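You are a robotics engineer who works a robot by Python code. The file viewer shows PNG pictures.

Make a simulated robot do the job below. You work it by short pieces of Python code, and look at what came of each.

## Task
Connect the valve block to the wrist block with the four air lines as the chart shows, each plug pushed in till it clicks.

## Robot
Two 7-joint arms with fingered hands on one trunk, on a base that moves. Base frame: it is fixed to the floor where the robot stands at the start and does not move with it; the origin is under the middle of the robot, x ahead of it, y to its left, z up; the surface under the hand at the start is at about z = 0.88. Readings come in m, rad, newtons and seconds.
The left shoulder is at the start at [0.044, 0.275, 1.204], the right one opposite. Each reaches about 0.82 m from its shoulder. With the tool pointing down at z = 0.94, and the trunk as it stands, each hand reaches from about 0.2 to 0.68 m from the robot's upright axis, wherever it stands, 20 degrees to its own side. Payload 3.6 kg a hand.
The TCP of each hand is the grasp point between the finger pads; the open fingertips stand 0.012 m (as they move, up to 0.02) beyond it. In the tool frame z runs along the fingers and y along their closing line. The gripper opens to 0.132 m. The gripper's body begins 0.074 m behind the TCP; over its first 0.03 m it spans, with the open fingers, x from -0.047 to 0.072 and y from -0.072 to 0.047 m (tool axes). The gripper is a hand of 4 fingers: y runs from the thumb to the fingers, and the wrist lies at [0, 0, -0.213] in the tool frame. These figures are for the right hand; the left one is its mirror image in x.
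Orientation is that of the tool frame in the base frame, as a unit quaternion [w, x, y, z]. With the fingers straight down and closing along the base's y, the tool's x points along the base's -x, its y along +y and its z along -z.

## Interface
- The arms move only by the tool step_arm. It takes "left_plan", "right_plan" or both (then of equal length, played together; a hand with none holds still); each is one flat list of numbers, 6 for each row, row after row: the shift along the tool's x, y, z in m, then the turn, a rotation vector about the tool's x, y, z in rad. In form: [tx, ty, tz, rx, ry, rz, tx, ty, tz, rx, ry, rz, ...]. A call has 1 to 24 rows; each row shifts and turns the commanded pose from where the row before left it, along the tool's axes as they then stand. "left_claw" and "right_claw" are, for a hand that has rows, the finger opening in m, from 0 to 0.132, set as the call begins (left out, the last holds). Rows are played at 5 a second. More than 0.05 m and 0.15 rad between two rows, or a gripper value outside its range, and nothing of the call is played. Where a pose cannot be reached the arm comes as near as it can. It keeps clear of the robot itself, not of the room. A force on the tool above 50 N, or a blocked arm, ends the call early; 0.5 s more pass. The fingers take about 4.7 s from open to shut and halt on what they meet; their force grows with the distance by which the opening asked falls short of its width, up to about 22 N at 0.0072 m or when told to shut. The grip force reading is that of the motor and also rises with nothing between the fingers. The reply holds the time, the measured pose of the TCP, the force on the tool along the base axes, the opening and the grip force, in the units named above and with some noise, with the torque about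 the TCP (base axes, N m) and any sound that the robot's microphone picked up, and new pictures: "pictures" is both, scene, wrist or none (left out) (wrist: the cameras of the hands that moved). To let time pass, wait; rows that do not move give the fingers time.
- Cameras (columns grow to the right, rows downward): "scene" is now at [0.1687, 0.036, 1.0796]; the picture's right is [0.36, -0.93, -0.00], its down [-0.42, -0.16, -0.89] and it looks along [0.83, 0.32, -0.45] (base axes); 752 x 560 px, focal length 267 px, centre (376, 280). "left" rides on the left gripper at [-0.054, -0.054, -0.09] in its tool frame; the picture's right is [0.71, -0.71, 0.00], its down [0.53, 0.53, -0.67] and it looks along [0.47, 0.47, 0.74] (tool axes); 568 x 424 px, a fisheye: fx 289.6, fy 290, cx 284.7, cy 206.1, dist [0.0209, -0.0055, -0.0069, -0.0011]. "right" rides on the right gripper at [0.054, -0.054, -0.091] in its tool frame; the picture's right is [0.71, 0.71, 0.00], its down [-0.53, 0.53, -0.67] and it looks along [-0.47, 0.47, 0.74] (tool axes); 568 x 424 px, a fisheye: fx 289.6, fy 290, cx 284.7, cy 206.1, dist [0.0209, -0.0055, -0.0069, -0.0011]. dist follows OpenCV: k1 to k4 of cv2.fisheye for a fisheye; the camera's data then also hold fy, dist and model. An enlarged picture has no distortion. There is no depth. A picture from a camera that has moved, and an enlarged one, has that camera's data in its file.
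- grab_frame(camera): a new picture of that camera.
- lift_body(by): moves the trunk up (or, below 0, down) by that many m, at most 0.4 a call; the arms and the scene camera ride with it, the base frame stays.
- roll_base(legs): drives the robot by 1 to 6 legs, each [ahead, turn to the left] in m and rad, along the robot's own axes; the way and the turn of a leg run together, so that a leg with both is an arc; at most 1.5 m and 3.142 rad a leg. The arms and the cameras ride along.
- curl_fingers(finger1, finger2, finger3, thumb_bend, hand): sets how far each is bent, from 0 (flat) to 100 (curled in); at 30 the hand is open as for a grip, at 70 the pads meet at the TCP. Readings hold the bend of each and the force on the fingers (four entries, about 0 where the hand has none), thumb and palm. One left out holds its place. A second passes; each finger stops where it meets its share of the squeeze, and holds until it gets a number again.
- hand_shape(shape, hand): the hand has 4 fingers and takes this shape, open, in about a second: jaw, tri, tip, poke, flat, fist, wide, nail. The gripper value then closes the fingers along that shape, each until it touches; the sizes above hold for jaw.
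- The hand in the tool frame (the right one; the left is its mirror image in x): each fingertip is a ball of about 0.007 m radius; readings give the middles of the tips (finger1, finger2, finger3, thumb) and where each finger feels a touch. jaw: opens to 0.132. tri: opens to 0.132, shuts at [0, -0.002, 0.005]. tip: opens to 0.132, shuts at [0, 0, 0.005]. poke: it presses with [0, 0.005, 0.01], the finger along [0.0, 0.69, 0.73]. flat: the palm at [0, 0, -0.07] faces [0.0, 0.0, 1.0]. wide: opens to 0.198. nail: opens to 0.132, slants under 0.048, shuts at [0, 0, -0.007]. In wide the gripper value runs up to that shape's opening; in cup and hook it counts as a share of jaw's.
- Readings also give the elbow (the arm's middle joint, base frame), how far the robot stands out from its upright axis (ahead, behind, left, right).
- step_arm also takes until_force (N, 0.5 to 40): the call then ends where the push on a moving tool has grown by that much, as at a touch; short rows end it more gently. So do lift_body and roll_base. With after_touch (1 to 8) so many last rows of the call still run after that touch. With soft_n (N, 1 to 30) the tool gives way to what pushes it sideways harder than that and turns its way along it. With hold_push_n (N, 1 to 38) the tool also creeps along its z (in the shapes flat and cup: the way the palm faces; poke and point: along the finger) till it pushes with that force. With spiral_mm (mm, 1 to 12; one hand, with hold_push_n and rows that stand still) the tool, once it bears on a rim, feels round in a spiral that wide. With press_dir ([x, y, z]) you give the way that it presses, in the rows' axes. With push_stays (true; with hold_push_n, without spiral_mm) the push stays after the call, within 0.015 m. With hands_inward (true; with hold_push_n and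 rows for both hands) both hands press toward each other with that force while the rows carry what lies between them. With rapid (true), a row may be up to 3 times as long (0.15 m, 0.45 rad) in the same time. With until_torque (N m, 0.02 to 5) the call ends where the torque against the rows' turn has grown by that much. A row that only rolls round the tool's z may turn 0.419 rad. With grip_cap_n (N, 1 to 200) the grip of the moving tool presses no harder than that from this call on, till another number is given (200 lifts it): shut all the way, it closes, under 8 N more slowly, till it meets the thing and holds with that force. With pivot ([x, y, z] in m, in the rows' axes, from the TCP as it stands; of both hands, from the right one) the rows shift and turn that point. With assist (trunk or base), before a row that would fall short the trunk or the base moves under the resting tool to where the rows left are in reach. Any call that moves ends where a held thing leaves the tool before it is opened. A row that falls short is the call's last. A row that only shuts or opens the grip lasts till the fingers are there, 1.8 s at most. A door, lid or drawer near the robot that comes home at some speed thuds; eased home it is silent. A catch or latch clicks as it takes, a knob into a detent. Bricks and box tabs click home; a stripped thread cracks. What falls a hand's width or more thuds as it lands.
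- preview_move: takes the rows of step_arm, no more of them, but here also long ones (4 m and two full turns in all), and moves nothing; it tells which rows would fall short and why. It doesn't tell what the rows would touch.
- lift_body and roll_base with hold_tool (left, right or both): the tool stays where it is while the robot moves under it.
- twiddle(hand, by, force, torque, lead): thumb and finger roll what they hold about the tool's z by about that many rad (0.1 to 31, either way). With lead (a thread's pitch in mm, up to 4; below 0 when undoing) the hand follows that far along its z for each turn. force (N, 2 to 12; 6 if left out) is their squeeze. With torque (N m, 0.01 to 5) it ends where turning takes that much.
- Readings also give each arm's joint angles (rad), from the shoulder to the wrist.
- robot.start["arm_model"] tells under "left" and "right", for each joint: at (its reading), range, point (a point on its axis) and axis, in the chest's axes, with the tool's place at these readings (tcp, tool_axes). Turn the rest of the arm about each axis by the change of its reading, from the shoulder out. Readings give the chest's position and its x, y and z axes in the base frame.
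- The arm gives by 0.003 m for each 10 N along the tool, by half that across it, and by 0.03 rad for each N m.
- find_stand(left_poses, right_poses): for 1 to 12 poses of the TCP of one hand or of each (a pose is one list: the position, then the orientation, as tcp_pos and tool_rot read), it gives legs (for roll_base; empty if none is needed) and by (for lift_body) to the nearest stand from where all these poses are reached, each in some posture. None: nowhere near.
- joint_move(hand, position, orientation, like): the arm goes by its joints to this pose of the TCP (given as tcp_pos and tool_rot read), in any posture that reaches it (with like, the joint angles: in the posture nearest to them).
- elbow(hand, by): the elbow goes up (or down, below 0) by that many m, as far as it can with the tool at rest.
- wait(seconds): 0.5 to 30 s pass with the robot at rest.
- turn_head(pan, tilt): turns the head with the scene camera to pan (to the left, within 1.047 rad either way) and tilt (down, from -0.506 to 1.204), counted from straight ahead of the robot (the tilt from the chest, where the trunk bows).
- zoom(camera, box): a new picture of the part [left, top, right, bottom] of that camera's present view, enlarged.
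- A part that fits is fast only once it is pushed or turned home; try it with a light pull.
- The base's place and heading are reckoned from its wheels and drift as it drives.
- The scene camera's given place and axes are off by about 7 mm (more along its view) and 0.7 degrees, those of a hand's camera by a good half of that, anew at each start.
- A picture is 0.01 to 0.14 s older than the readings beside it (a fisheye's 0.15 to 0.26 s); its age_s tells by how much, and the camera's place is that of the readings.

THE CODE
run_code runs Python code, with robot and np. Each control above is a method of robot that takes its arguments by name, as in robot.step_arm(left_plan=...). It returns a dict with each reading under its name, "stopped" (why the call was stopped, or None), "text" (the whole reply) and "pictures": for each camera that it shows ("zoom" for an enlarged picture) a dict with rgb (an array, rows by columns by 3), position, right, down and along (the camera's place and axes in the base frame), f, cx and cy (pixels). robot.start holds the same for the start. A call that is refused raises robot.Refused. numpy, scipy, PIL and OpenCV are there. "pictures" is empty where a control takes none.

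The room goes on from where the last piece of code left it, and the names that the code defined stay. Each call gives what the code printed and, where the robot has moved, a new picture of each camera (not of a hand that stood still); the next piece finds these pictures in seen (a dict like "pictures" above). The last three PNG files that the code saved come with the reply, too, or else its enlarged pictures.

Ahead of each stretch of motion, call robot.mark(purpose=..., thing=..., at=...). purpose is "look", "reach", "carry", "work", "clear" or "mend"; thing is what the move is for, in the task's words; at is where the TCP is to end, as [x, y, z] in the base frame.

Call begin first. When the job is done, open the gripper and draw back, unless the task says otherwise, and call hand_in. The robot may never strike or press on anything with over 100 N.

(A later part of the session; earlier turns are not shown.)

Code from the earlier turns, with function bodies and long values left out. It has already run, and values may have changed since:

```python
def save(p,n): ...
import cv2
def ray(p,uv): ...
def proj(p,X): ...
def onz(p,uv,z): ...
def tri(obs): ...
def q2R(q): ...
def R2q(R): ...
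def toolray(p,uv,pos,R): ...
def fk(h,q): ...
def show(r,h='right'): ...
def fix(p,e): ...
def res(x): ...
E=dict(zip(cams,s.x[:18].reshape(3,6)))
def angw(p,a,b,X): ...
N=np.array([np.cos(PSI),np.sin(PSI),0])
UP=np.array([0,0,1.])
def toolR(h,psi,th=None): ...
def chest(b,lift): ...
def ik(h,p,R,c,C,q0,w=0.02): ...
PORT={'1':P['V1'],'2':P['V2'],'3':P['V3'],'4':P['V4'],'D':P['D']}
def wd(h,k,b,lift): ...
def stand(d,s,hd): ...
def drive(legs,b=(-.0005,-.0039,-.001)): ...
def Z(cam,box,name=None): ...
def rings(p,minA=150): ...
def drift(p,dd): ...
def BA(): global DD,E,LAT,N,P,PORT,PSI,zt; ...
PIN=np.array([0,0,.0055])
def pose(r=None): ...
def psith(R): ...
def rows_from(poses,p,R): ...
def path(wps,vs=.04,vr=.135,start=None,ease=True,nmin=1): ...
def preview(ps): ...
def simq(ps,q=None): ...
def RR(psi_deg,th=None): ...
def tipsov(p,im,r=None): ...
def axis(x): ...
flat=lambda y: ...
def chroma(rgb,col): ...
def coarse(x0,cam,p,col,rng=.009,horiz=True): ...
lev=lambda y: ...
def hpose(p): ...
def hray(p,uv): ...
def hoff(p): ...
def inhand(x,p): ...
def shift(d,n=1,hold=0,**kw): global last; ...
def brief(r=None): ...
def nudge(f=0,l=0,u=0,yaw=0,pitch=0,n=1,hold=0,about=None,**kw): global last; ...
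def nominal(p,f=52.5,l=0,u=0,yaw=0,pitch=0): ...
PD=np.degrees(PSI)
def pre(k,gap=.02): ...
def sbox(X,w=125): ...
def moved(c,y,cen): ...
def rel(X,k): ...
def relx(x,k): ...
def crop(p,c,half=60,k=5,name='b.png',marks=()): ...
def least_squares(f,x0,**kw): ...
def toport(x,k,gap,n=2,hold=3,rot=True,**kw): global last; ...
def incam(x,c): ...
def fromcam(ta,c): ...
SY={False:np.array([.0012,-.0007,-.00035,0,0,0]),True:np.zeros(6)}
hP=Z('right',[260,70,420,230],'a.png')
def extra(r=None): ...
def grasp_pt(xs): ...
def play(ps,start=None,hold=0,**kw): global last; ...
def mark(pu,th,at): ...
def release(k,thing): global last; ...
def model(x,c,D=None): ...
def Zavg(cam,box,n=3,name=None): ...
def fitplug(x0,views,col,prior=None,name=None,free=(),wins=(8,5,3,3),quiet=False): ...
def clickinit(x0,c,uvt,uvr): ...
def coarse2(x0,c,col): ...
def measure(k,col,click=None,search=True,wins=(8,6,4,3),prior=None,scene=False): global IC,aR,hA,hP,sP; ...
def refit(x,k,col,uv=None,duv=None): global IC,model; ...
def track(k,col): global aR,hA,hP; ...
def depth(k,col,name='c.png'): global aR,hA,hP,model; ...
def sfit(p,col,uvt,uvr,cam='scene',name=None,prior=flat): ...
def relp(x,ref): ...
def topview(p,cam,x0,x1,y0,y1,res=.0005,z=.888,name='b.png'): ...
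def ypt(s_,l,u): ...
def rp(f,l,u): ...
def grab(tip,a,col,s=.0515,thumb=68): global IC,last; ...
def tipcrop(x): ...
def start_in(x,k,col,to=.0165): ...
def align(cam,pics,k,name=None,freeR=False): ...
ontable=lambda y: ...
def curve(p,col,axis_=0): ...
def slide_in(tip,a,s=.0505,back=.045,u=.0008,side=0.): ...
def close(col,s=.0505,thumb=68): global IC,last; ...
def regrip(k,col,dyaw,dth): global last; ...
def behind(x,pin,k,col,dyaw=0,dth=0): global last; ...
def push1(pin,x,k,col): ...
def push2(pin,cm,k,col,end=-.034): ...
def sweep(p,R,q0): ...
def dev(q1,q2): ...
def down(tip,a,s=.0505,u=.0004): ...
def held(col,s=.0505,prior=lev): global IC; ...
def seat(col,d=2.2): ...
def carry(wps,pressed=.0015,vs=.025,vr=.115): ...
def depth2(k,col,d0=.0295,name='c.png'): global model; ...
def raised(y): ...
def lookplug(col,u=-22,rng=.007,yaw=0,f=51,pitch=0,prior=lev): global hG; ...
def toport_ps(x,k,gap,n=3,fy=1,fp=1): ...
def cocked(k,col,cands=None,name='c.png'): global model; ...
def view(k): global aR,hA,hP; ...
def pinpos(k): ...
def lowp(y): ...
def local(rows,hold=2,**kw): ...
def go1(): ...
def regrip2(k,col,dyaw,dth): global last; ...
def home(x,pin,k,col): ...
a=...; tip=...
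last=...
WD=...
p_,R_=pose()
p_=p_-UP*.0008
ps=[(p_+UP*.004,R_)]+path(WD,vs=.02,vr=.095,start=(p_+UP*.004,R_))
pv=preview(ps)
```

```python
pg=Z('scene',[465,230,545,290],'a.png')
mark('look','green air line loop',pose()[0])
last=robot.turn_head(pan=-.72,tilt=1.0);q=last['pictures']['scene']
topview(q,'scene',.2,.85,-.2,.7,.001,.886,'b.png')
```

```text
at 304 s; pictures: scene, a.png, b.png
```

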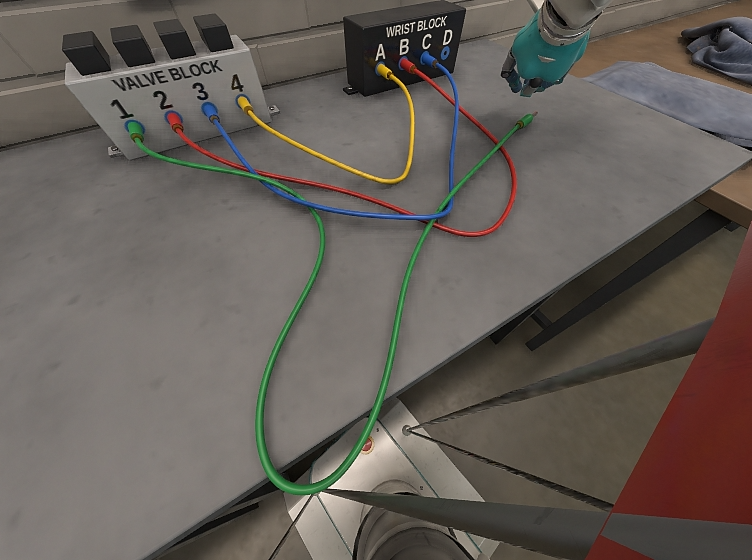

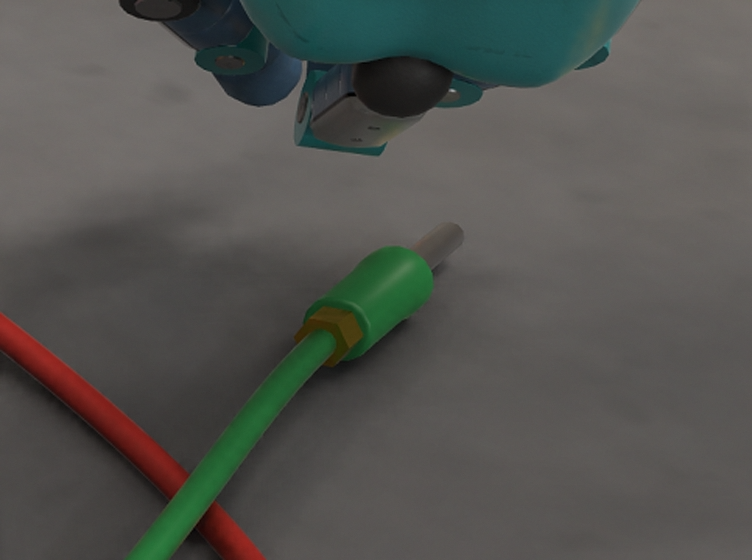

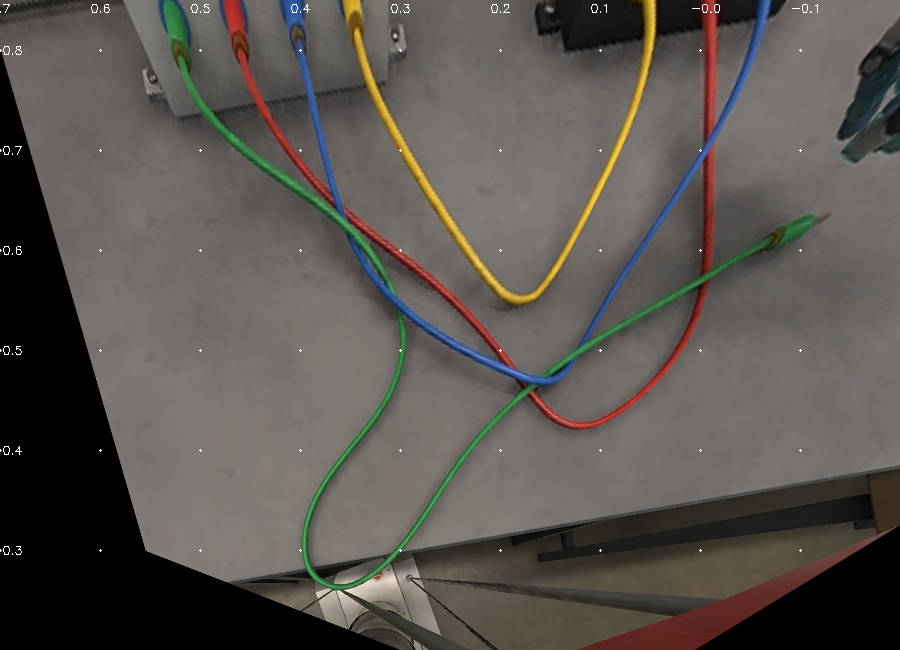

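```python
c=fix(pg,E['scene']);t=onz(c,(450,236),.8885);r_=onz(c,(338,323),.8905);d=t-r_;print(np.linalg.norm(d))
gn=fitplug(np.r_[t,np.arctan2(d[1],d[0]),-.02],[('scene',pg)],'g',lowp,name='b.png',wins=(12,8,5,3))
gp=gn[:3]-axis(gn)*.051+[-.002,0,0];gp[2]=.889;psi=np.degrees(gn[3]);print(gp,psi)
if abs(psi+60)<10:
    mark('mend','green air line, second plug',gp)
    last=robot.curl_fingers(hand='right',finger2=64,thumb_bend=63)
    ps=path([(gp+UP*.02,RR(psi))],vs=.02);pv=preview(ps);print(len(ps),pv)
    if pv.startswith('every'):
        play(ps,hold=3,grip_cap_n=10);brief();x,tip,a=lookplug('g',u=-20,f=51,prior=lambda y:[(y[4]-gn[4])/.02])
```

```text
0.05585631566948669
fit tip [ 0.6287 -0.122   0.889 ] yaw -66.07 pitch -0.95 n [64] med 0.23 sd mm [0.29 0.37 0.23] {}
[ 0.606  -0.0754  0.889 ] -66.07202817564898
5 every row is in reach
right fingertips at the last pose, as now bent (base frame): [[0.612, -0.089, 0.924], [0.591, -0.081, 0.908], [0.598, -0.058, 0.952], [0.622, -0.068, 0.907]]
t 306.6 None | pos [0.604, -0.0701, 0.9107] F [-0.3, -0.11, -0.12] bend [60.0, 64.0, 100.0, 64.0] ff [0.0, 0.0, 0.0, 0.0, 0.1, 0.0] gf 0.0 w 0.014
   tips [[0.0229, 0.0002, 0.0047], [0.0007, 0.017, 0.0051], [0.018, 0.0002, -0.0392], [-0.0003, -0.0183, 0.0071]] touch None
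fit tip [ 0.6288 -0.1226  0.8879] yaw -65.88 pitch -2.21 n [60] med 0.20 sd mm [0.07 0.19 0.25] {}
in hand (fwd,left,up) mm: tip [ 53.5   0.9 -19. ] at pinch [  0.    0.6 -17.1] yaw 0.3 pitch -2.0
at 307 s; pictures: scene, right, b.png, a.png, c.png
```

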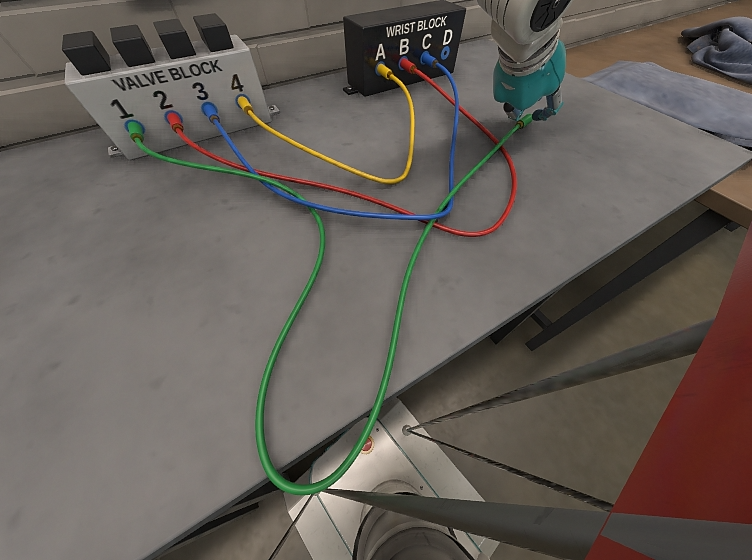

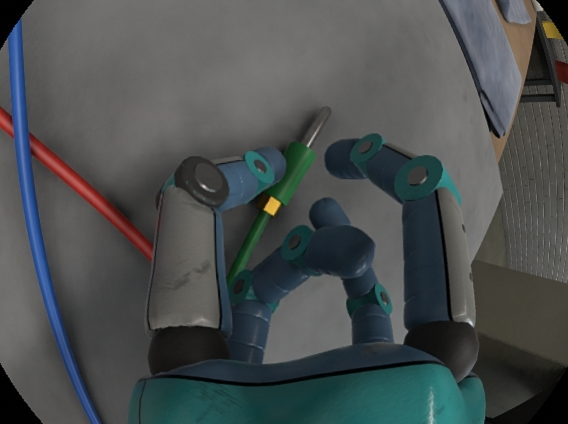

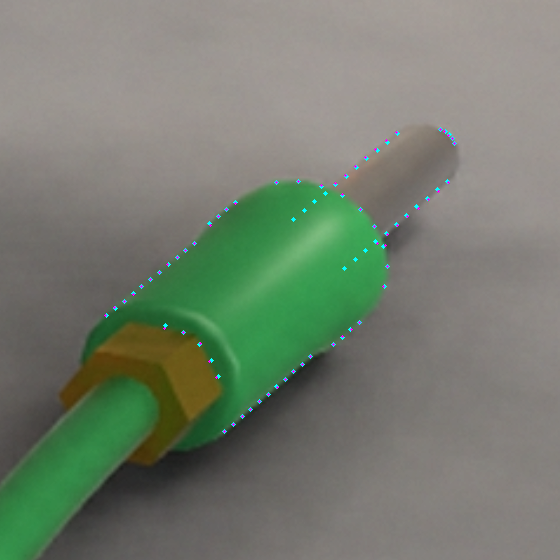

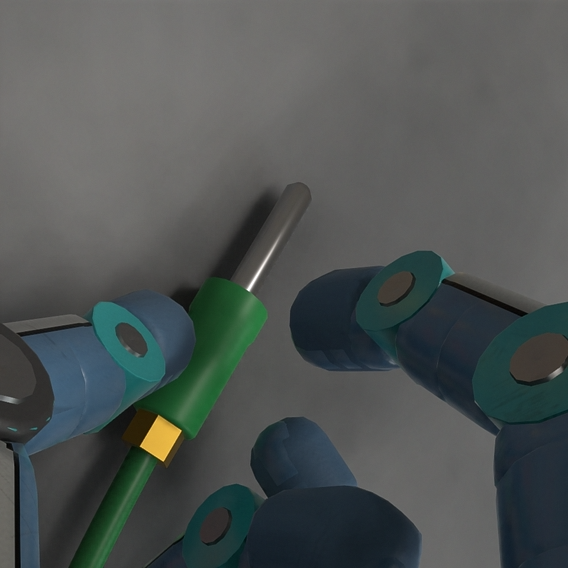

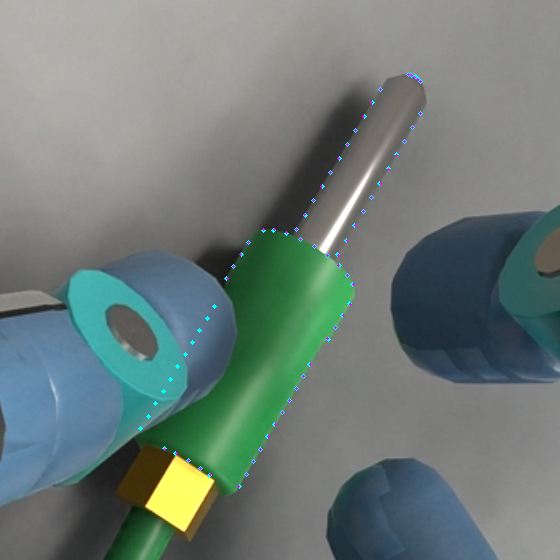

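```python
if down(tip,a,s=.051,u=-.0005):
    last=robot.curl_fingers(hand='right',finger2=74,thumb_bend=67);last=robot.wait(seconds=.5);brief();held('g')
```

```text
t 308.1 None | pos [0.6051, -0.0727, 0.8937] F [0.26, 0.08, -0.09] bend [60.0, 64.0, 100.0, 64.0] ff [0.0, 0.0, 0.1, 0.1, 0.0, 0.0] gf 0.0 w 0.014
   tips [[0.0229, 0.0002, 0.0047], [0.0007, 0.017, 0.0051], [0.018, 0.0002, -0.0392], [-0.0003, -0.0183, 0.0071]] touch None
t 309.8 None | pos [0.6052, -0.0729, 0.8939] F [0.04, 0.26, 0.02] bend [60.0, 67.0, 100.0, 67.0] ff [0.0, 2.9, 0.1, 0.0, 3.1, 0.1] gf 3.0 w 0.0101
   tips [[0.0229, 0.0002, 0.0047], [0.0, 0.0124, 0.0055], [0.018, 0.0002, -0.0392], [0.0, -0.0112, 0.0038]] touch [None, [-0.0018, 0.007, 0.0062], None, [-0.001, -0.0059, 0.006]]
fit tip [ 0.6313 -0.1213  0.8886] yaw -61.95 pitch 0.56 n [51] med 0.19 sd mm [0.08 0.13 0.21] {}
in hand (fwd,left,up) mm: tip [50.4  3.3 -1.7] at pinch [ 0.  -0.  -2.3] yaw 3.7 pitch 0.6
at 310 s; pictures: scene, right, a.png, c.png
```

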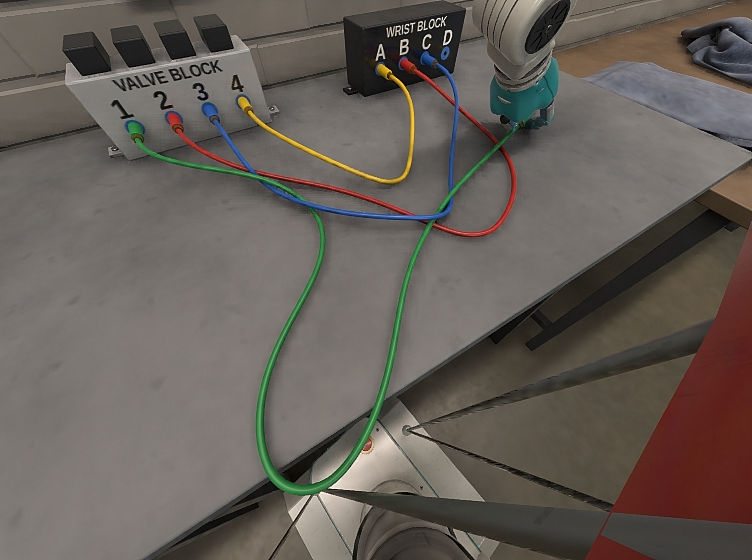

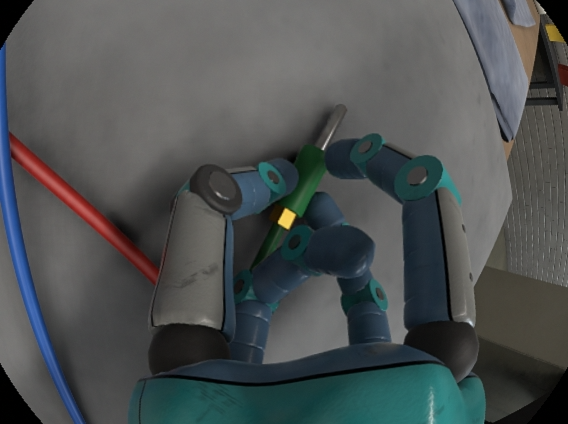

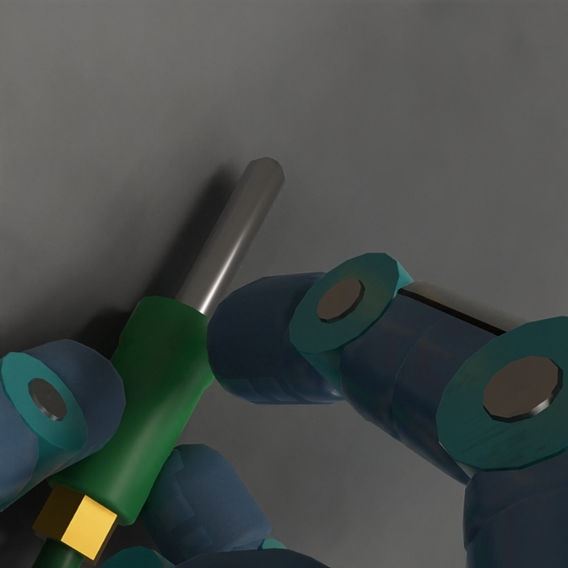

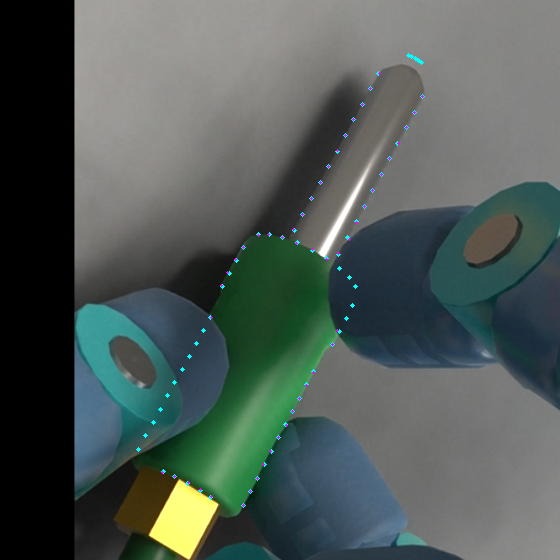

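```python
held('g',prior=None)
nudge(u=-2.6,n=2,hold=2);brief();held('g',prior=None)
```

```text
fit tip [ 0.6305 -0.121   0.8877] yaw -63.84 pitch -2.32 n [55] med 0.20 sd mm [0.05 0.14 0.16] {}
in hand (fwd,left,up) mm: tip [49.7  2.6 -2.6] at pinch [ 0.   1.  -0.7] yaw 1.9 pitch -2.3
t 310.6 None | pos [0.6066, -0.0721, 0.8934] F [0.21, 0.17, 2.74] bend [60.0, 67.0, 100.0, 67.0] ff [0.0, 3.7, 0.0, 0.0, 4.2, 0.0] gf 4.7 w 0.0101
   tips [[0.0229, 0.0002, 0.0047], [0.0, 0.0124, 0.0055], [0.018, 0.0002, -0.0392], [0.0, -0.0112, 0.0038]] touch [None, [-0.0007, 0.0078, 0.0055], None, [-0.0015, -0.0051, 0.0054]]
fit tip [ 0.631  -0.1206  0.888 ] yaw -64.02 pitch -0.01 n [51] med 0.20 sd mm [0.05 0.13 0.15] {}
in hand (fwd,left,up) mm: tip [49.8  2.2  0. ] at pinch [0.  0.8 0. ] yaw 1.7 pitch 0.0
at 311 s; pictures: scene, a.png, c.png
```

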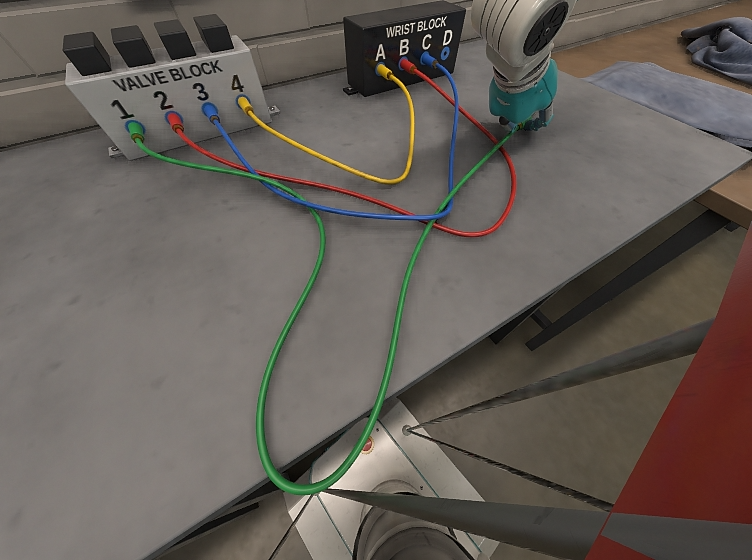

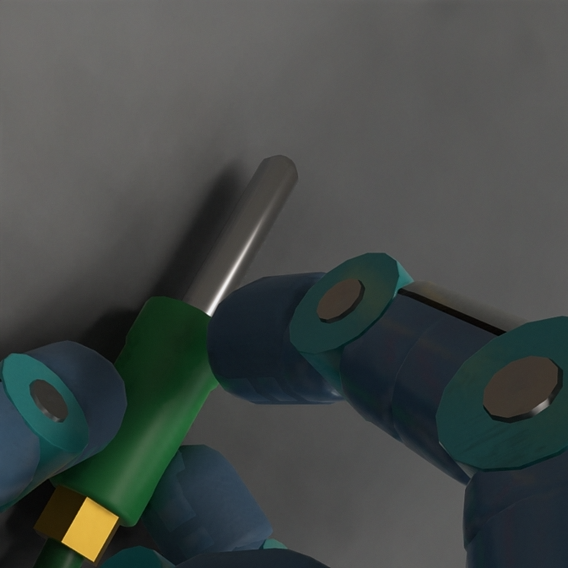

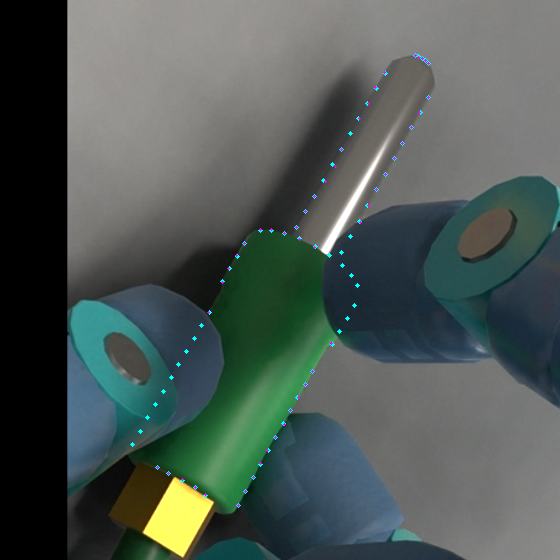

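```python
mark('carry','green air line plug to wrist port D',pre('D',.012))
p_,R_=pose();p_=p_-UP*.0012;ps=[(p_+UP*.004,R_)]+path([([.625,-.092,.896],RR(-62,43)),([.675,-.118,.898],RR(-54,42)),([.74,-.128,.90],RR(-44,41))],vs=.012,vr=.08,start=(p_+UP*.004,R_))
pv=preview(ps);print(len(ps),pv)
if pv.startswith('every'):
    play(ps,start=(p_,R_),hold=2);brief();print(last['right_joint angles'],last['right_elbow'])
    if not last['stopped']:held('g',prior=None)
```

```text
15 every row is in reach
right fingertips at the last pose, as now bent (base frame): [[0.751, -0.141, 0.914], [0.731, -0.137, 0.899], [0.728, -0.118, 0.944], [0.746, -0.12, 0.899]]
t 314.2 None | pos [0.7365, -0.1284, 0.904] F [-0.48, -0.05, -0.17] bend [60.0, 67.0, 100.0, 67.0] ff [0.0, 2.8, 0.0, 0.1, 2.9, 0.0] gf 2.8 w 0.01
   tips [[0.0229, 0.0002, 0.0047], [-0.0001, 0.0117, 0.0066], [0.018, 0.0002, -0.0392], [0.0, -0.0112, 0.0038]] touch [None, [-0.0011, 0.007, 0.0066], None, [-0.0011, -0.0053, 0.0062]]
[1.216, 1.337, -2.068, 1.574, -2.45, 0.88, 0.709] [0.4904, -0.1221, 1.2968]
fit tip [ 0.7765 -0.1632  0.8968] yaw -42.09 pitch -1.97 n [53] med 0.23 sd mm [0.05 0.11 0.14] {}
in hand (fwd,left,up) mm: tip [49.8  2.1 -0.3] at pinch [ 0.   0.5 -1.1] yaw 1.9 pitch 0.9
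at 314 s; pictures: scene, right, a.png, c.png
```

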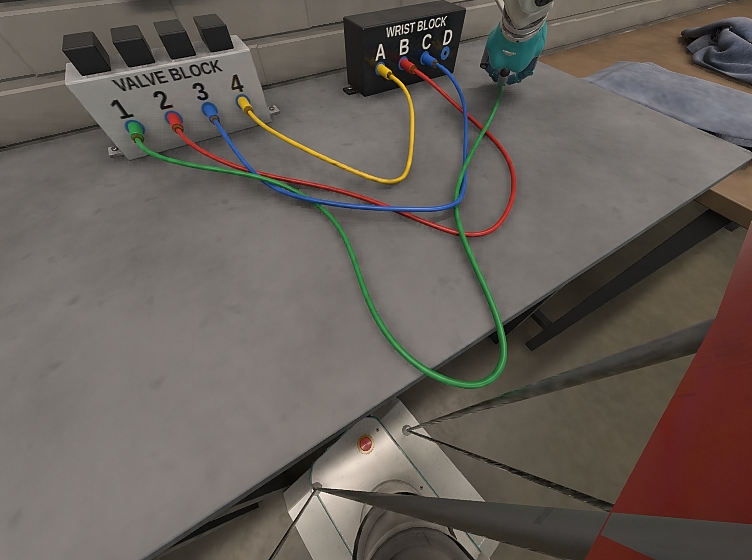

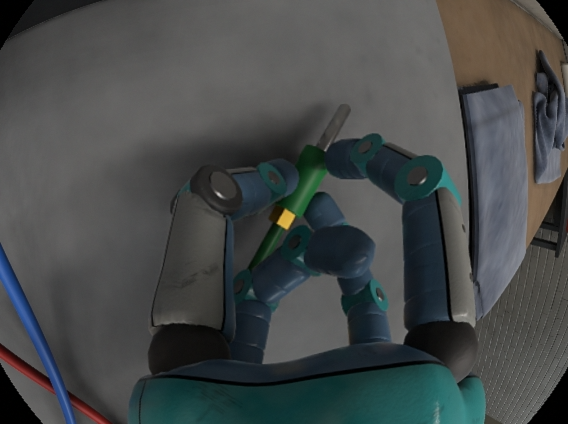

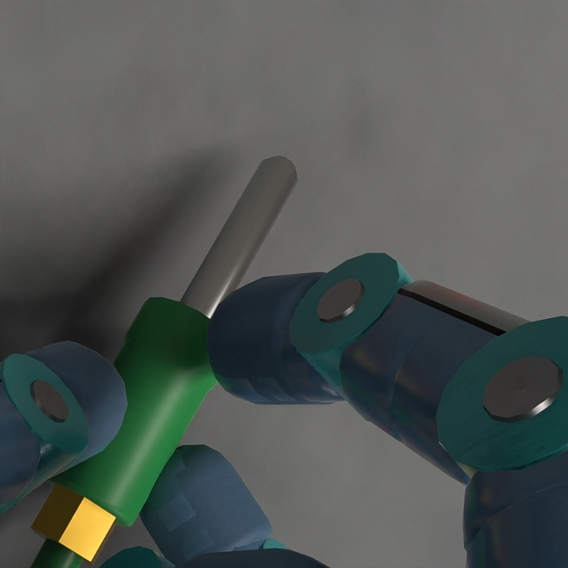

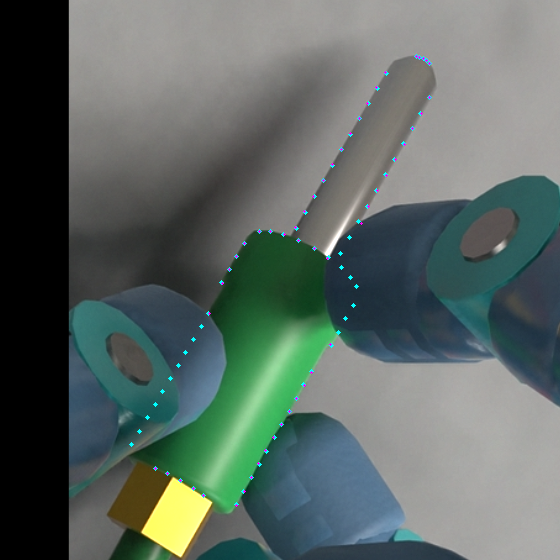

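```python
ps=path([([.762,-.10,.911],RR(-18,41)),(pre('D',.009)+UP*.0015,RR(PD,41.5))],vs=.012,vr=.09)
pv=preview(ps);print(len(ps),pv);q1=simq(ps)
ps2=path([(PORT['D']-N*.038,RR(PD,41.5)),(PORT['D']-N*.068,RR(PD-1,43.5)),(PORT['D']-N*.036,RR(PD-1,43.5))],vs=.01,start=ps[-1]);simq(ps2,q1);print(preview(ps+ps2))
if pv.startswith('every'):
    play(ps,hold=3);brief();print(last['right_joint angles'],last['right_elbow'])
    if not last['stopped']:x=measure('D','g');tipcrop(x)
```

```text
12 every row is in reach
right fingertips at the last pose, as now bent (base frame): [[0.791, -0.054, 0.938], [0.777, -0.069, 0.922], [0.758, -0.06, 0.967], [0.771, -0.047, 0.923]]
0 [ 1.22  1.34 -2.07  1.57 -2.47  0.85  0.69] e 0.000 0.000 m 0.39 [ 0.49 -0.12  1.3 ]
3 [ 1.22  1.39 -2.07  1.6  -2.63  0.7   0.59] e 0.000 0.000 m 0.23 [ 0.48 -0.13  1.3 ]
6 [ 1.12  1.45 -1.94  1.61 -2.76  0.55  0.41] e 0.000 0.001 m 0.10 [ 0.46 -0.15  1.3 ]
9 [ 0.94  1.49 -1.69  1.59 -2.75  0.37  0.1 ] e 0.000 0.001 m 0.11 [ 0.45 -0.17  1.29]
11 [ 0.87  1.5  -1.59  1.56 -2.64  0.28 -0.13] e 0.000 0.000 m 0.22 [ 0.44 -0.17  1.28]
0 [ 0.86  1.49 -1.56  1.54 -2.59  0.28 -0.2 ] e 0.000 0.000 m 0.27 [ 0.44 -0.17  1.28]
3 [ 0.83  1.47 -1.51  1.51 -2.54  0.29 -0.25] e 0.000 0.001 m 0.32 [ 0.44 -0.17  1.27]
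6 [ 0.61  1.48 -1.24  1.57 -2.6   0.35 -0.28] e 0.000 0.000 m 0.26 [ 0.42 -0.18  1.26]
9 [ 0.69  1.43 -1.29  1.47 -2.47  0.33 -0.41] e 0.000 0.000 m 0.39 [ 0.44 -0.17  1.25]
every row is in reach
right fingertips at the last pose, as now bent (base frame): [[0.816, -0.05, 0.938], [0.802, -0.065, 0.921], [0.782, -0.056, 0.966], [0.797, -0.042, 0.923]]
t 317.3 None | pos [0.7705, -0.058, 0.9276] F [-0.45, 0.08, -0.18] bend [60.0, 67.0, 100.0, 67.0] ff [0.0, 2.6, 0.1, 0.0, 2.6, 0.1] gf 1.9 w 0.0104
   tips [[0.0229, 0.0002, 0.0047], [-0.0001, 0.0125, 0.0055], [0.018, 0.0002, -0.0392], [0.0003, -0.0101, 0.0042]] touch [None, [-0.0003, 0.007, 0.0067], None, [-0.0004, -0.006, 0.0056]]
[1.004, 1.503, -1.772, 1.587, -2.841, 0.272, 0.119] [0.4499, -0.1667, 1.2944]
align right [ 2.89  0.39 -0.98] [ 0.07 -0.25 -0.18] n [99] med 0.23
fit tip [ 0.8267 -0.0539  0.9266] yaw 3.10 pitch 7.33 n [48] med 0.27 sd mm [0.1  0.07 0.14] {}
  rel port (fwd,left,up) mm [-9.43 -3.71  4.99] yaw -6.7 pitch 7.3
in hand (fwd,left,up) mm: tip [49.5 -5.2  6. ] at pinch [ 0.   0.4 -2.1] yaw -6.5 pitch 9.2
at 317 s; pictures: scene, right, a.png, c.png, b.png
```

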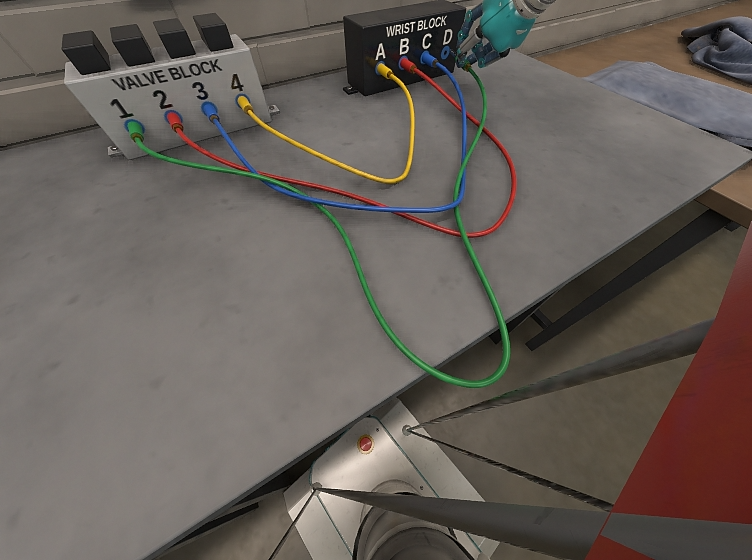

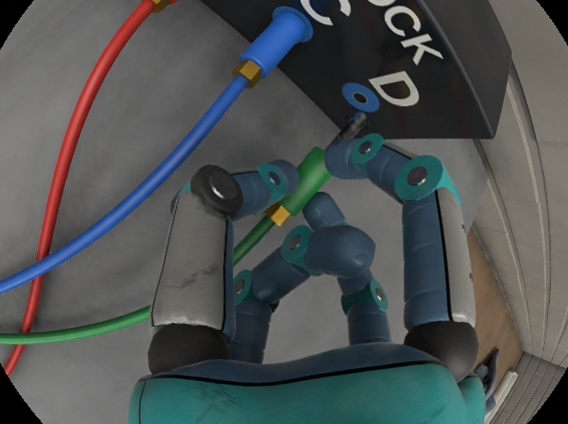

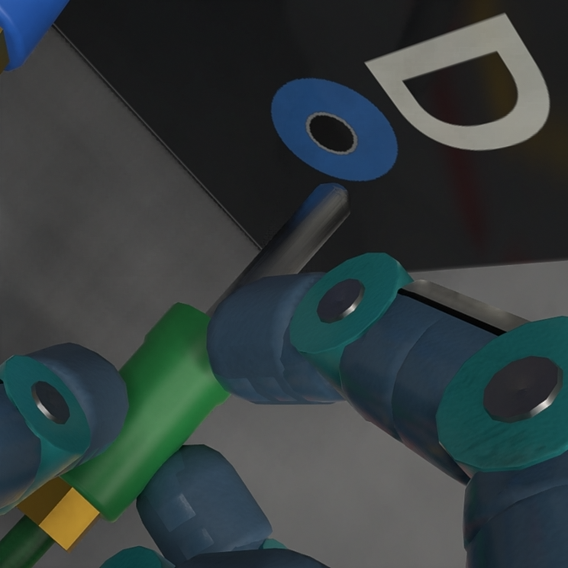

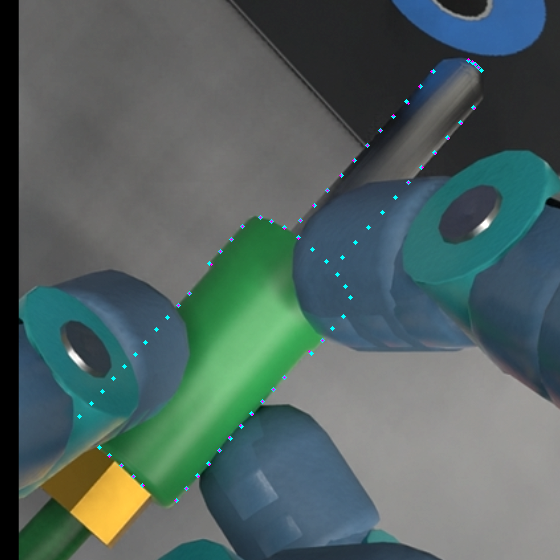

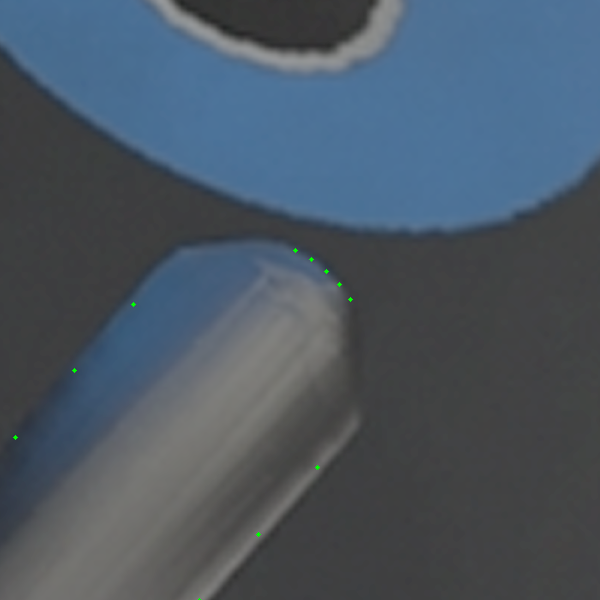

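```python
mark('work','green air line plug into wrist port D',PORT['D']-N*.046)
ps=toport_ps(x,'D',.003,fy=.7,fp=.75);ps2=ps+[(ps[-1][0]+N*s_,ps[-1][1]) for s_ in(.006,.012,.018)];pv=preview(ps2);print(pv);q1=simq(ps);simq(ps2[3:],q1)
if pv.startswith('every'):
    play(ps,hold=3);brief();print(last['right_joint angles'],last['right_elbow']);x=track('D','g')
```

```text
every row is in reach
right fingertips at the last pose, as now bent (base frame): [[0.816, -0.049, 0.936], [0.801, -0.065, 0.922], [0.787, -0.057, 0.968], [0.795, -0.044, 0.923]]
0 [ 1.04  1.49 -1.81  1.56 -2.67  0.23 -0.05] e 0.000 0.000 m 0.19 [ 0.45 -0.16  1.3 ]
2 [ 1.29  1.44 -2.14  1.48 -2.45  0.1  -0.19] e 0.000 0.001 m 0.41 [ 0.47 -0.14  1.32]
0 [ 1.31  1.41 -2.17  1.46 -2.42  0.08 -0.19] e 0.000 0.000 m 0.39 [ 0.48 -0.13  1.32]
2 [ 1.35  1.37 -2.24  1.4  -2.37  0.04 -0.2 ] e 0.000 0.000 m 0.33 [ 0.49 -0.12  1.32]
   >> stopped in row 5 (right hand): the held thing left the tool; the commanded pose is now the measured one
STOP stopped in row 5 (right hand): the held thing left the tool; the commanded pose is now the measured one
t 318.6 stopped in row 5 (right hand): the held thing left the tool; the commanded pose is now the measured one | pos [0.7769, -0.0577, 0.9258] F [-0.15, 0.22, -0.33] bend [60.0, 70.0, 100.0, 67.0] ff [0.1, 0.0, 0.0, 0.1, 0.1, 0.0] gf 0.0 w 0.0107
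   tips [[0.0229, 0.0002, 0.0047], [-0.0016, 0.0061, 0.0027], [0.018, 0.0002, -0.0392], [0.0001, -0.0112, 0.0053]] touch None
[1.312, 1.424, -2.178, 1.473, -2.454, 0.082, -0.171] [0.4755, -0.1323, 1.3199]
align right [ 1.75 -0.31  1.18] [ 0.09 -0.21 -0.15] n [99] med 0.04
fit tip [ 0.8214 -0.043   0.9363] yaw 6.26 pitch -4.79 n [8] med 0.31 sd mm [1.71 1.08 2.48] {}
  rel port (fwd,left,up) mm [-12.83   7.95  14.66] yaw -3.6 pitch -4.8
in hand (fwd,left,up) mm: tip [38.4  3.4 19.4] at pinch [ 0.   9.  17.5] yaw -8.3 pitch 2.8
at 319 s; pictures: scene, right, a.png, c.png, b.png
```

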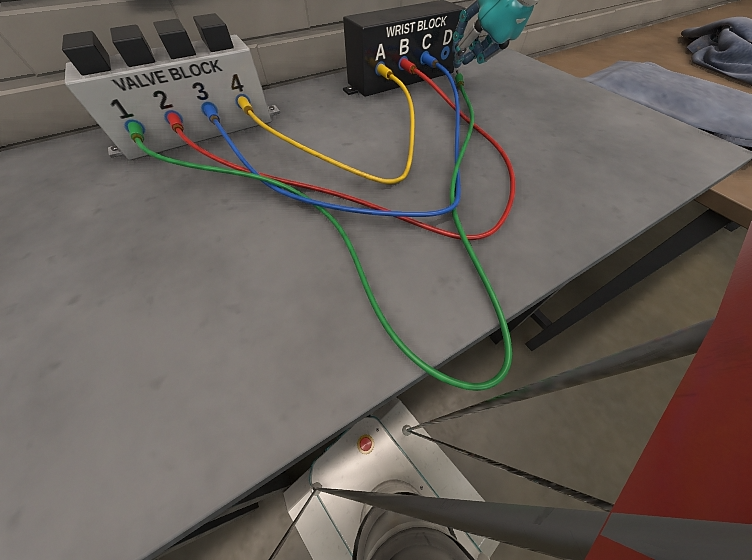

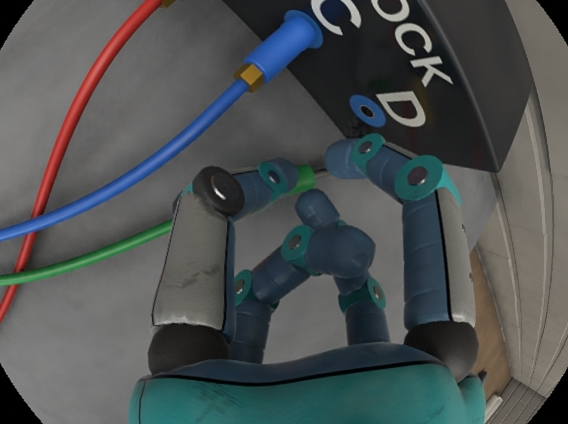

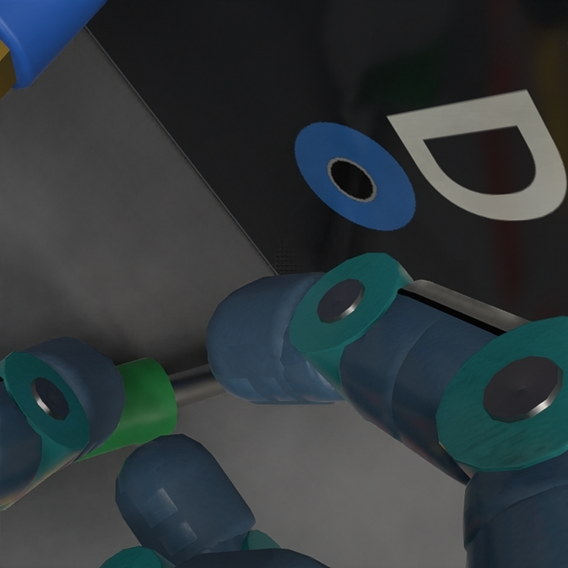

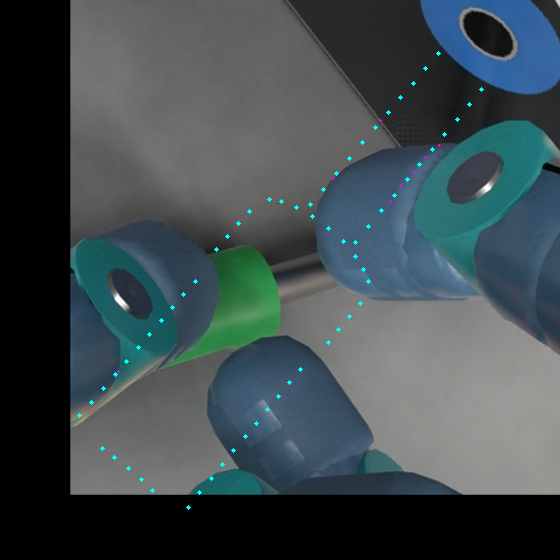

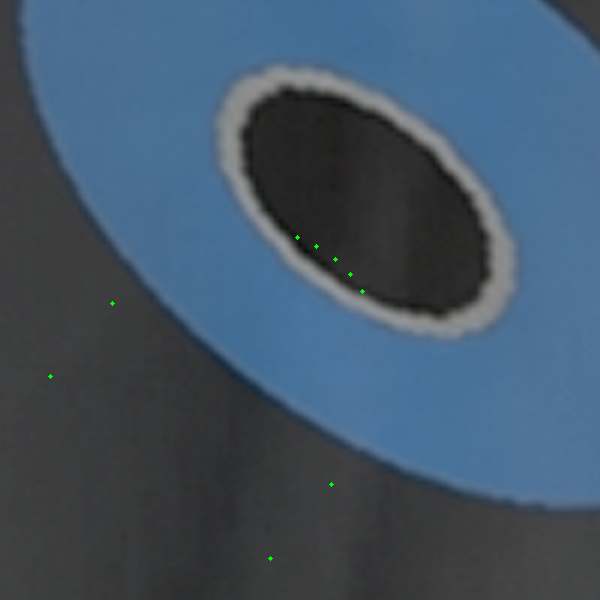

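```python
pg=Z('scene',[420,45,520,120],'a.png')
hG=Z('right',[150,20,400,270],'b.png');c=fix(hG,E['right'])
c0=fix(hP,E['right']);f_=onz(c0,(160,392),.889);print('sleeve front',f_)
print(last['right_elbow'])
```

```text
sleeve front [ 0.8013 -0.0688  0.889 ]
[0.4755, -0.1323, 1.3199]
at 319 s; pictures: a.png, b.png
```

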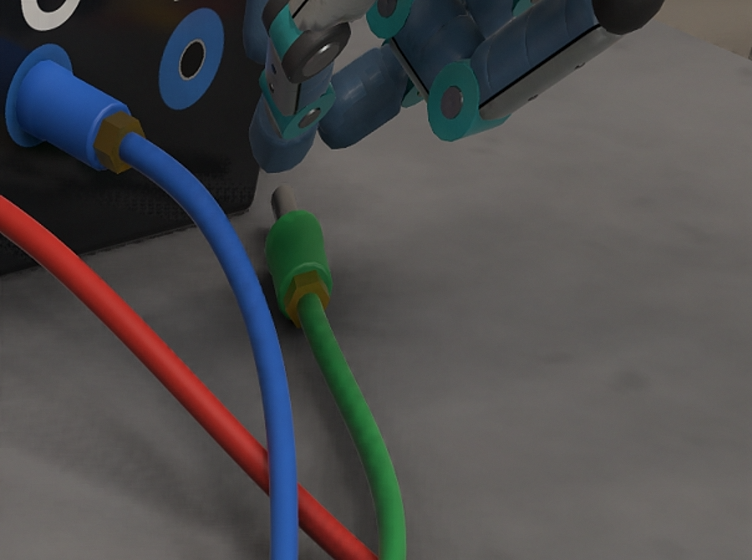

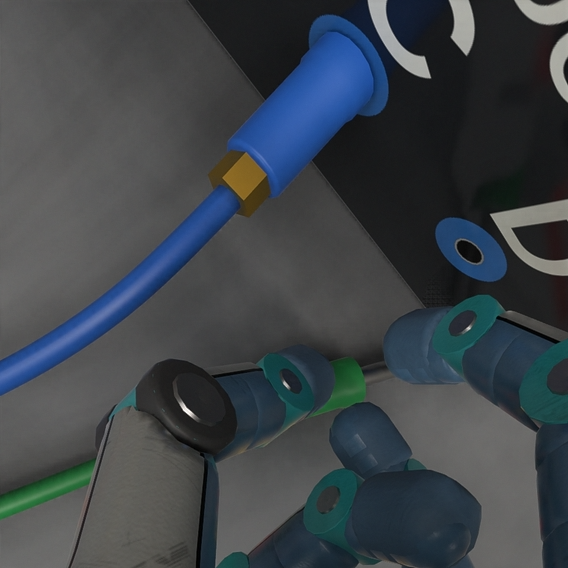

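```python
c=fix(pg,E['scene']);t=onz(c,(282,196),.8885);r_=onz(c,(304,288),.8895);d=t-r_;print(t,np.linalg.norm(d))
gn=fitplug(np.r_[t,np.arctan2(d[1],d[0]),-.01],[('scene',pg)],'g',lowp,name='b.png',wins=(12,8,5,3))
psi=np.degrees(gn[3]);gp=f_-axis(gn)*.021;gp[2]=.889;print(gp,gn[:3]-axis(gn)*.051,psi)
ps=path([(gp+UP*.018,RR(psi))],vs=.015,vr=.1);pv=preview(ps);print(len(ps),pv);simq(ps)
```

```text
[ 0.8291 -0.0821  0.8885] 0.06141026987899086
fit tip [ 0.8273 -0.0801  0.8901] yaw -24.16 pitch 1.46 n [65] med 0.24 sd mm [0.58 0.41 0.24] {}
[ 0.7822 -0.0602  0.889 ] [ 0.7807 -0.0593  0.8888] -24.158143056417966
8 every row is in reach
right fingertips at the last pose, as now bent (base frame): [[0.797, -0.066, 0.924], [0.778, -0.065, 0.909], [0.766, -0.052, 0.952], [0.787, -0.049, 0.908]]
0 [ 1.24  1.44 -2.07  1.5  -2.49  0.16 -0.14] e 0.000 0.000 m 0.38 [ 0.47 -0.14  1.31]
3 [ 1.01  1.43 -1.73  1.58 -2.64  0.52  0.13] e 0.000 0.001 m 0.22 [ 0.46 -0.15  1.28]
6 [ 0.95  1.34 -1.62  1.58 -2.67  0.82  0.36] e 0.000 0.000 m 0.19 [ 0.47 -0.14  1.26]
7 [ 0.95  1.32 -1.62  1.58 -2.67  0.87  0.39] e 0.000 0.000 m 0.20 [ 0.48 -0.13  1.26]
at 319 s; pictures: scene, b.png
```

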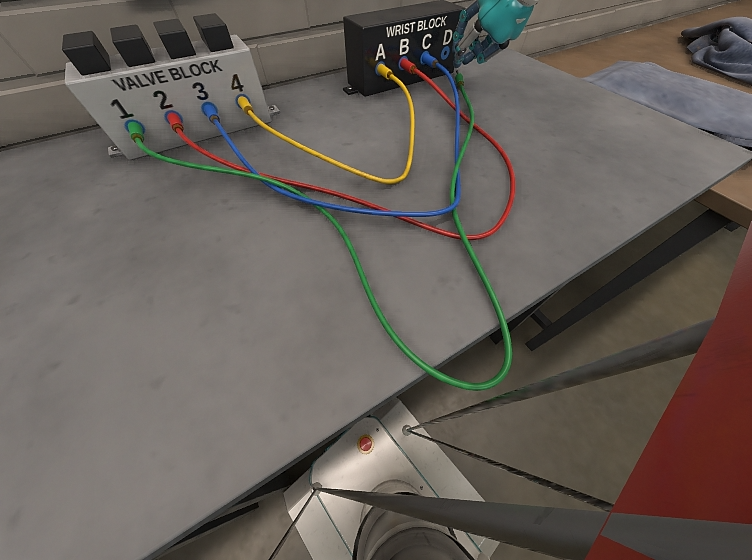

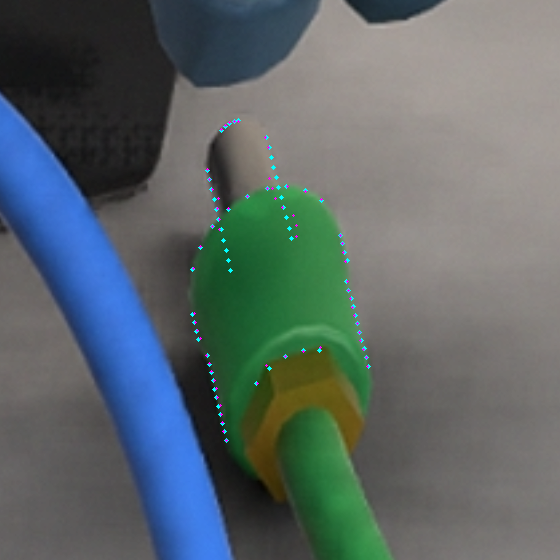

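```python
K=np.array([[289.6,0,284.7],[0,290,206.1],[0,0,1]]);Dd=np.array([.0209,-.0055,-.0069,-.0011])
Ac=np.array([[.7071,.7071,0],[-.527,.527,-.667],[-.472,.472,.745]]);Cc=np.array([.054,-.054,-.091])
def ontool(uv,x0):
    n=cv2.fisheye.undistortPoints(np.array([[uv]],float),K,Dd)[0,0];d=np.r_[n,1]@Ac;return Cc+d*(x0-Cc[0])/d[0]
TJ=[ontool(uv,x0) for uv,x0 in[((262,167),.008),((209,178),.0095),((188,352),0)]];print(np.round(TJ,4))
print('rim',ontool((190,160),.0085),ontool((181,185),.0085),ontool((230,185),.0085))
# blue hose by two views
cs=moved(fix(pg,E['scene']),SY[False],PORT['D']);ch=fix(hG,E['right']);print(proj(cs,[PORT['D']]),proj(ch,[PORT['D']]))
cur=np.array([(130,147),(165,168),(200,202),(228,245),(250,297),(266,352),(278,420),(284,490),(286,555)],float)+(proj(cs,[PORT['D']])[0]-[193,60])
cur=np.concatenate([np.linspace(cur[i],cur[i+1],30) for i in range(len(cur)-1)]);BH=[]
for uv in [(228,197),(180,250),(130,292),(70,337),(2,377)]:
    zs=np.arange(.89,.93,.0005);P=np.array([onz(ch,uv,z) for z in zs]);e=[np.linalg.norm(cur-u,axis=1).min() for u in proj(cs,P)];BH.append(P[np.argmin(e)]);print(BH[-1],rel(BH[-1],'C'),round(min(e),1))
BHd=np.concatenate([np.linspace(BH[i],BH[i+1],10) for i in range(len(BH)-1)])
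TP=np.array([[0,-.017,.0055]]+[[0,t[1],t[2]] for t in TJ]);TPd=np.concatenate([np.linspace(TP[i],TP[i+1],12) for i in range(3)])
def clr(g,R):
    W=g+(TPd-PIN)@R.T;D=np.linalg.norm(W[:,None]-BHd[None],axis=2);i,j=np.unravel_index(D.argmin(),D.shape);return round((D.min()-.012)*1e3,1),((BHd[j]-W[i])*1e3).round(0)
for ps_ in(-24,-15,-5,5):
    for th_ in(36,44,52):print(ps_,th_,clr(gp,RR(ps_,th_)),clr(gp+UP*.012,RR(ps_,th_)))
```

```text
[[ 0.008  -0.0193 -0.0068]
 [ 0.0095 -0.0372 -0.0317]
 [ 0.     -0.0278 -0.0721]]
rim [ 0.0085 -0.0436 -0.0288] [ 0.0085 -0.043  -0.039 ] [ 0.0085 -0.0302 -0.0274]
[[192.0254  55.0102]] [[478.0013 247.2196]]
[ 0.787  -0.0049  0.9225] [-40.22   1.44   0.87] 1.1
[ 0.7731 -0.0073  0.9215] [-54.3    1.41  -0.13] 0.6
[ 0.7604 -0.0079  0.9205] [-66.89   2.96  -1.13] 0.7
[ 0.7462 -0.0081  0.917 ] [-80.93   5.27  -4.63] 0.8
[ 0.7314 -0.0066  0.913 ] [-95.28   9.21  -8.63] 0.6
-24 36 (np.float64(-1.8), array([-2., 10., -1.])) (np.float64(2.2), array([-1., 11., -9.]))
-24 44 (np.float64(-4.3), array([-1.,  8., -0.])) (np.float64(-1.5), array([-1.,  8., -6.]))
-24 52 (np.float64(-7.1), array([ 0.,  5., -1.])) (np.float64(-4.6), array([-0.,  7., -3.]))
-15 36 (np.float64(-0.6), array([-0., 11.,  2.])) (np.float64(2.9), array([ -0.,  11., -10.]))
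-15 44 (np.float64(-1.9), array([-1., 10., -1.])) (np.float64(0.1), array([ 1., 10., -7.]))
-15 52 (np.float64(-3.0), array([-0.,  9.,  0.])) (np.float64(-2.5), array([-0.,  9., -3.]))
-5 36 (np.float64(1.6), array([-0., 14.,  2.])) (np.float64(5.1), array([ -0.,  14., -10.]))
-5 44 (np.float64(1.7), array([ 0., 14.,  1.])) (np.float64(2.9), array([ 1., 13., -7.]))
-5 52 (np.float64(1.9), array([-1., 14.,  1.])) (np.float64(1.4), array([ 1., 13., -4.]))
5 36 (np.float64(5.2), array([ 0., 17.,  1.])) (np.float64(8.5), array([  3.,  17., -11.]))
5 44 (np.float64(5.7), array([-1., 17.,  3.])) (np.float64(7.6), array([ 3., 17., -8.]))
5 52 (np.float64(6.6), array([-2., 18.,  5.])) (np.float64(6.7), array([ 1., 18., -6.]))
at 319 s; pictures: none, as the robot has not moved
```

```python
mark('mend','green air line, second plug',gp)
last=robot.curl_fingers(hand='right',finger2=64,thumb_bend=64)
ps=path([(gp+[-.001,0,.018],RR(-13,43))],vs=.015,vr=.1);pv=preview(ps);print(len(ps),pv)
if pv.startswith('every'):
    play(ps,hold=3,grip_cap_n=9);brief();print(last['right_joint angles'],last['right_elbow'])
    x,tip,a=lookplug('g',u=-18,f=51,yaw=-11,prior=lambda y:[(y[4]-.012)/.01])
```

```text
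6 every row is in reach
right fingertips at the last pose, as now bent (base frame): [[0.797, -0.064, 0.924], [0.778, -0.074, 0.908], [0.764, -0.056, 0.952], [0.785, -0.043, 0.908]]
t 321.4 None | pos [0.7778, -0.0603, 0.9103] F [-0.02, 0.0, 0.24] bend [60.0, 64.0, 100.0, 65.0] ff [0.1, 0.0, 0.0, 0.0, 0.0, 0.1] gf 0.0 w 0.0134
   tips [[0.0229, 0.0002, 0.0047], [-0.0003, 0.0157, 0.005], [0.018, 0.0002, -0.0392], [-0.0003, -0.0169, 0.0047]] touch None
[0.909, 1.388, -1.607, 1.59, -2.737, 0.679, 0.281] [0.4642, -0.1475, 1.2681]
fit tip [ 0.8274 -0.0816  0.8891] yaw -24.69 pitch 0.26 n [59] med 0.22 sd mm [0.12 0.17 0.26] {}
in hand (fwd,left,up) mm: tip [ 49.2 -10.9 -17.1] at pinch [  0.   -0.5 -18. ] yaw -11.9 pitch 1.0
at 321 s; pictures: scene, right, a.png, c.png
```

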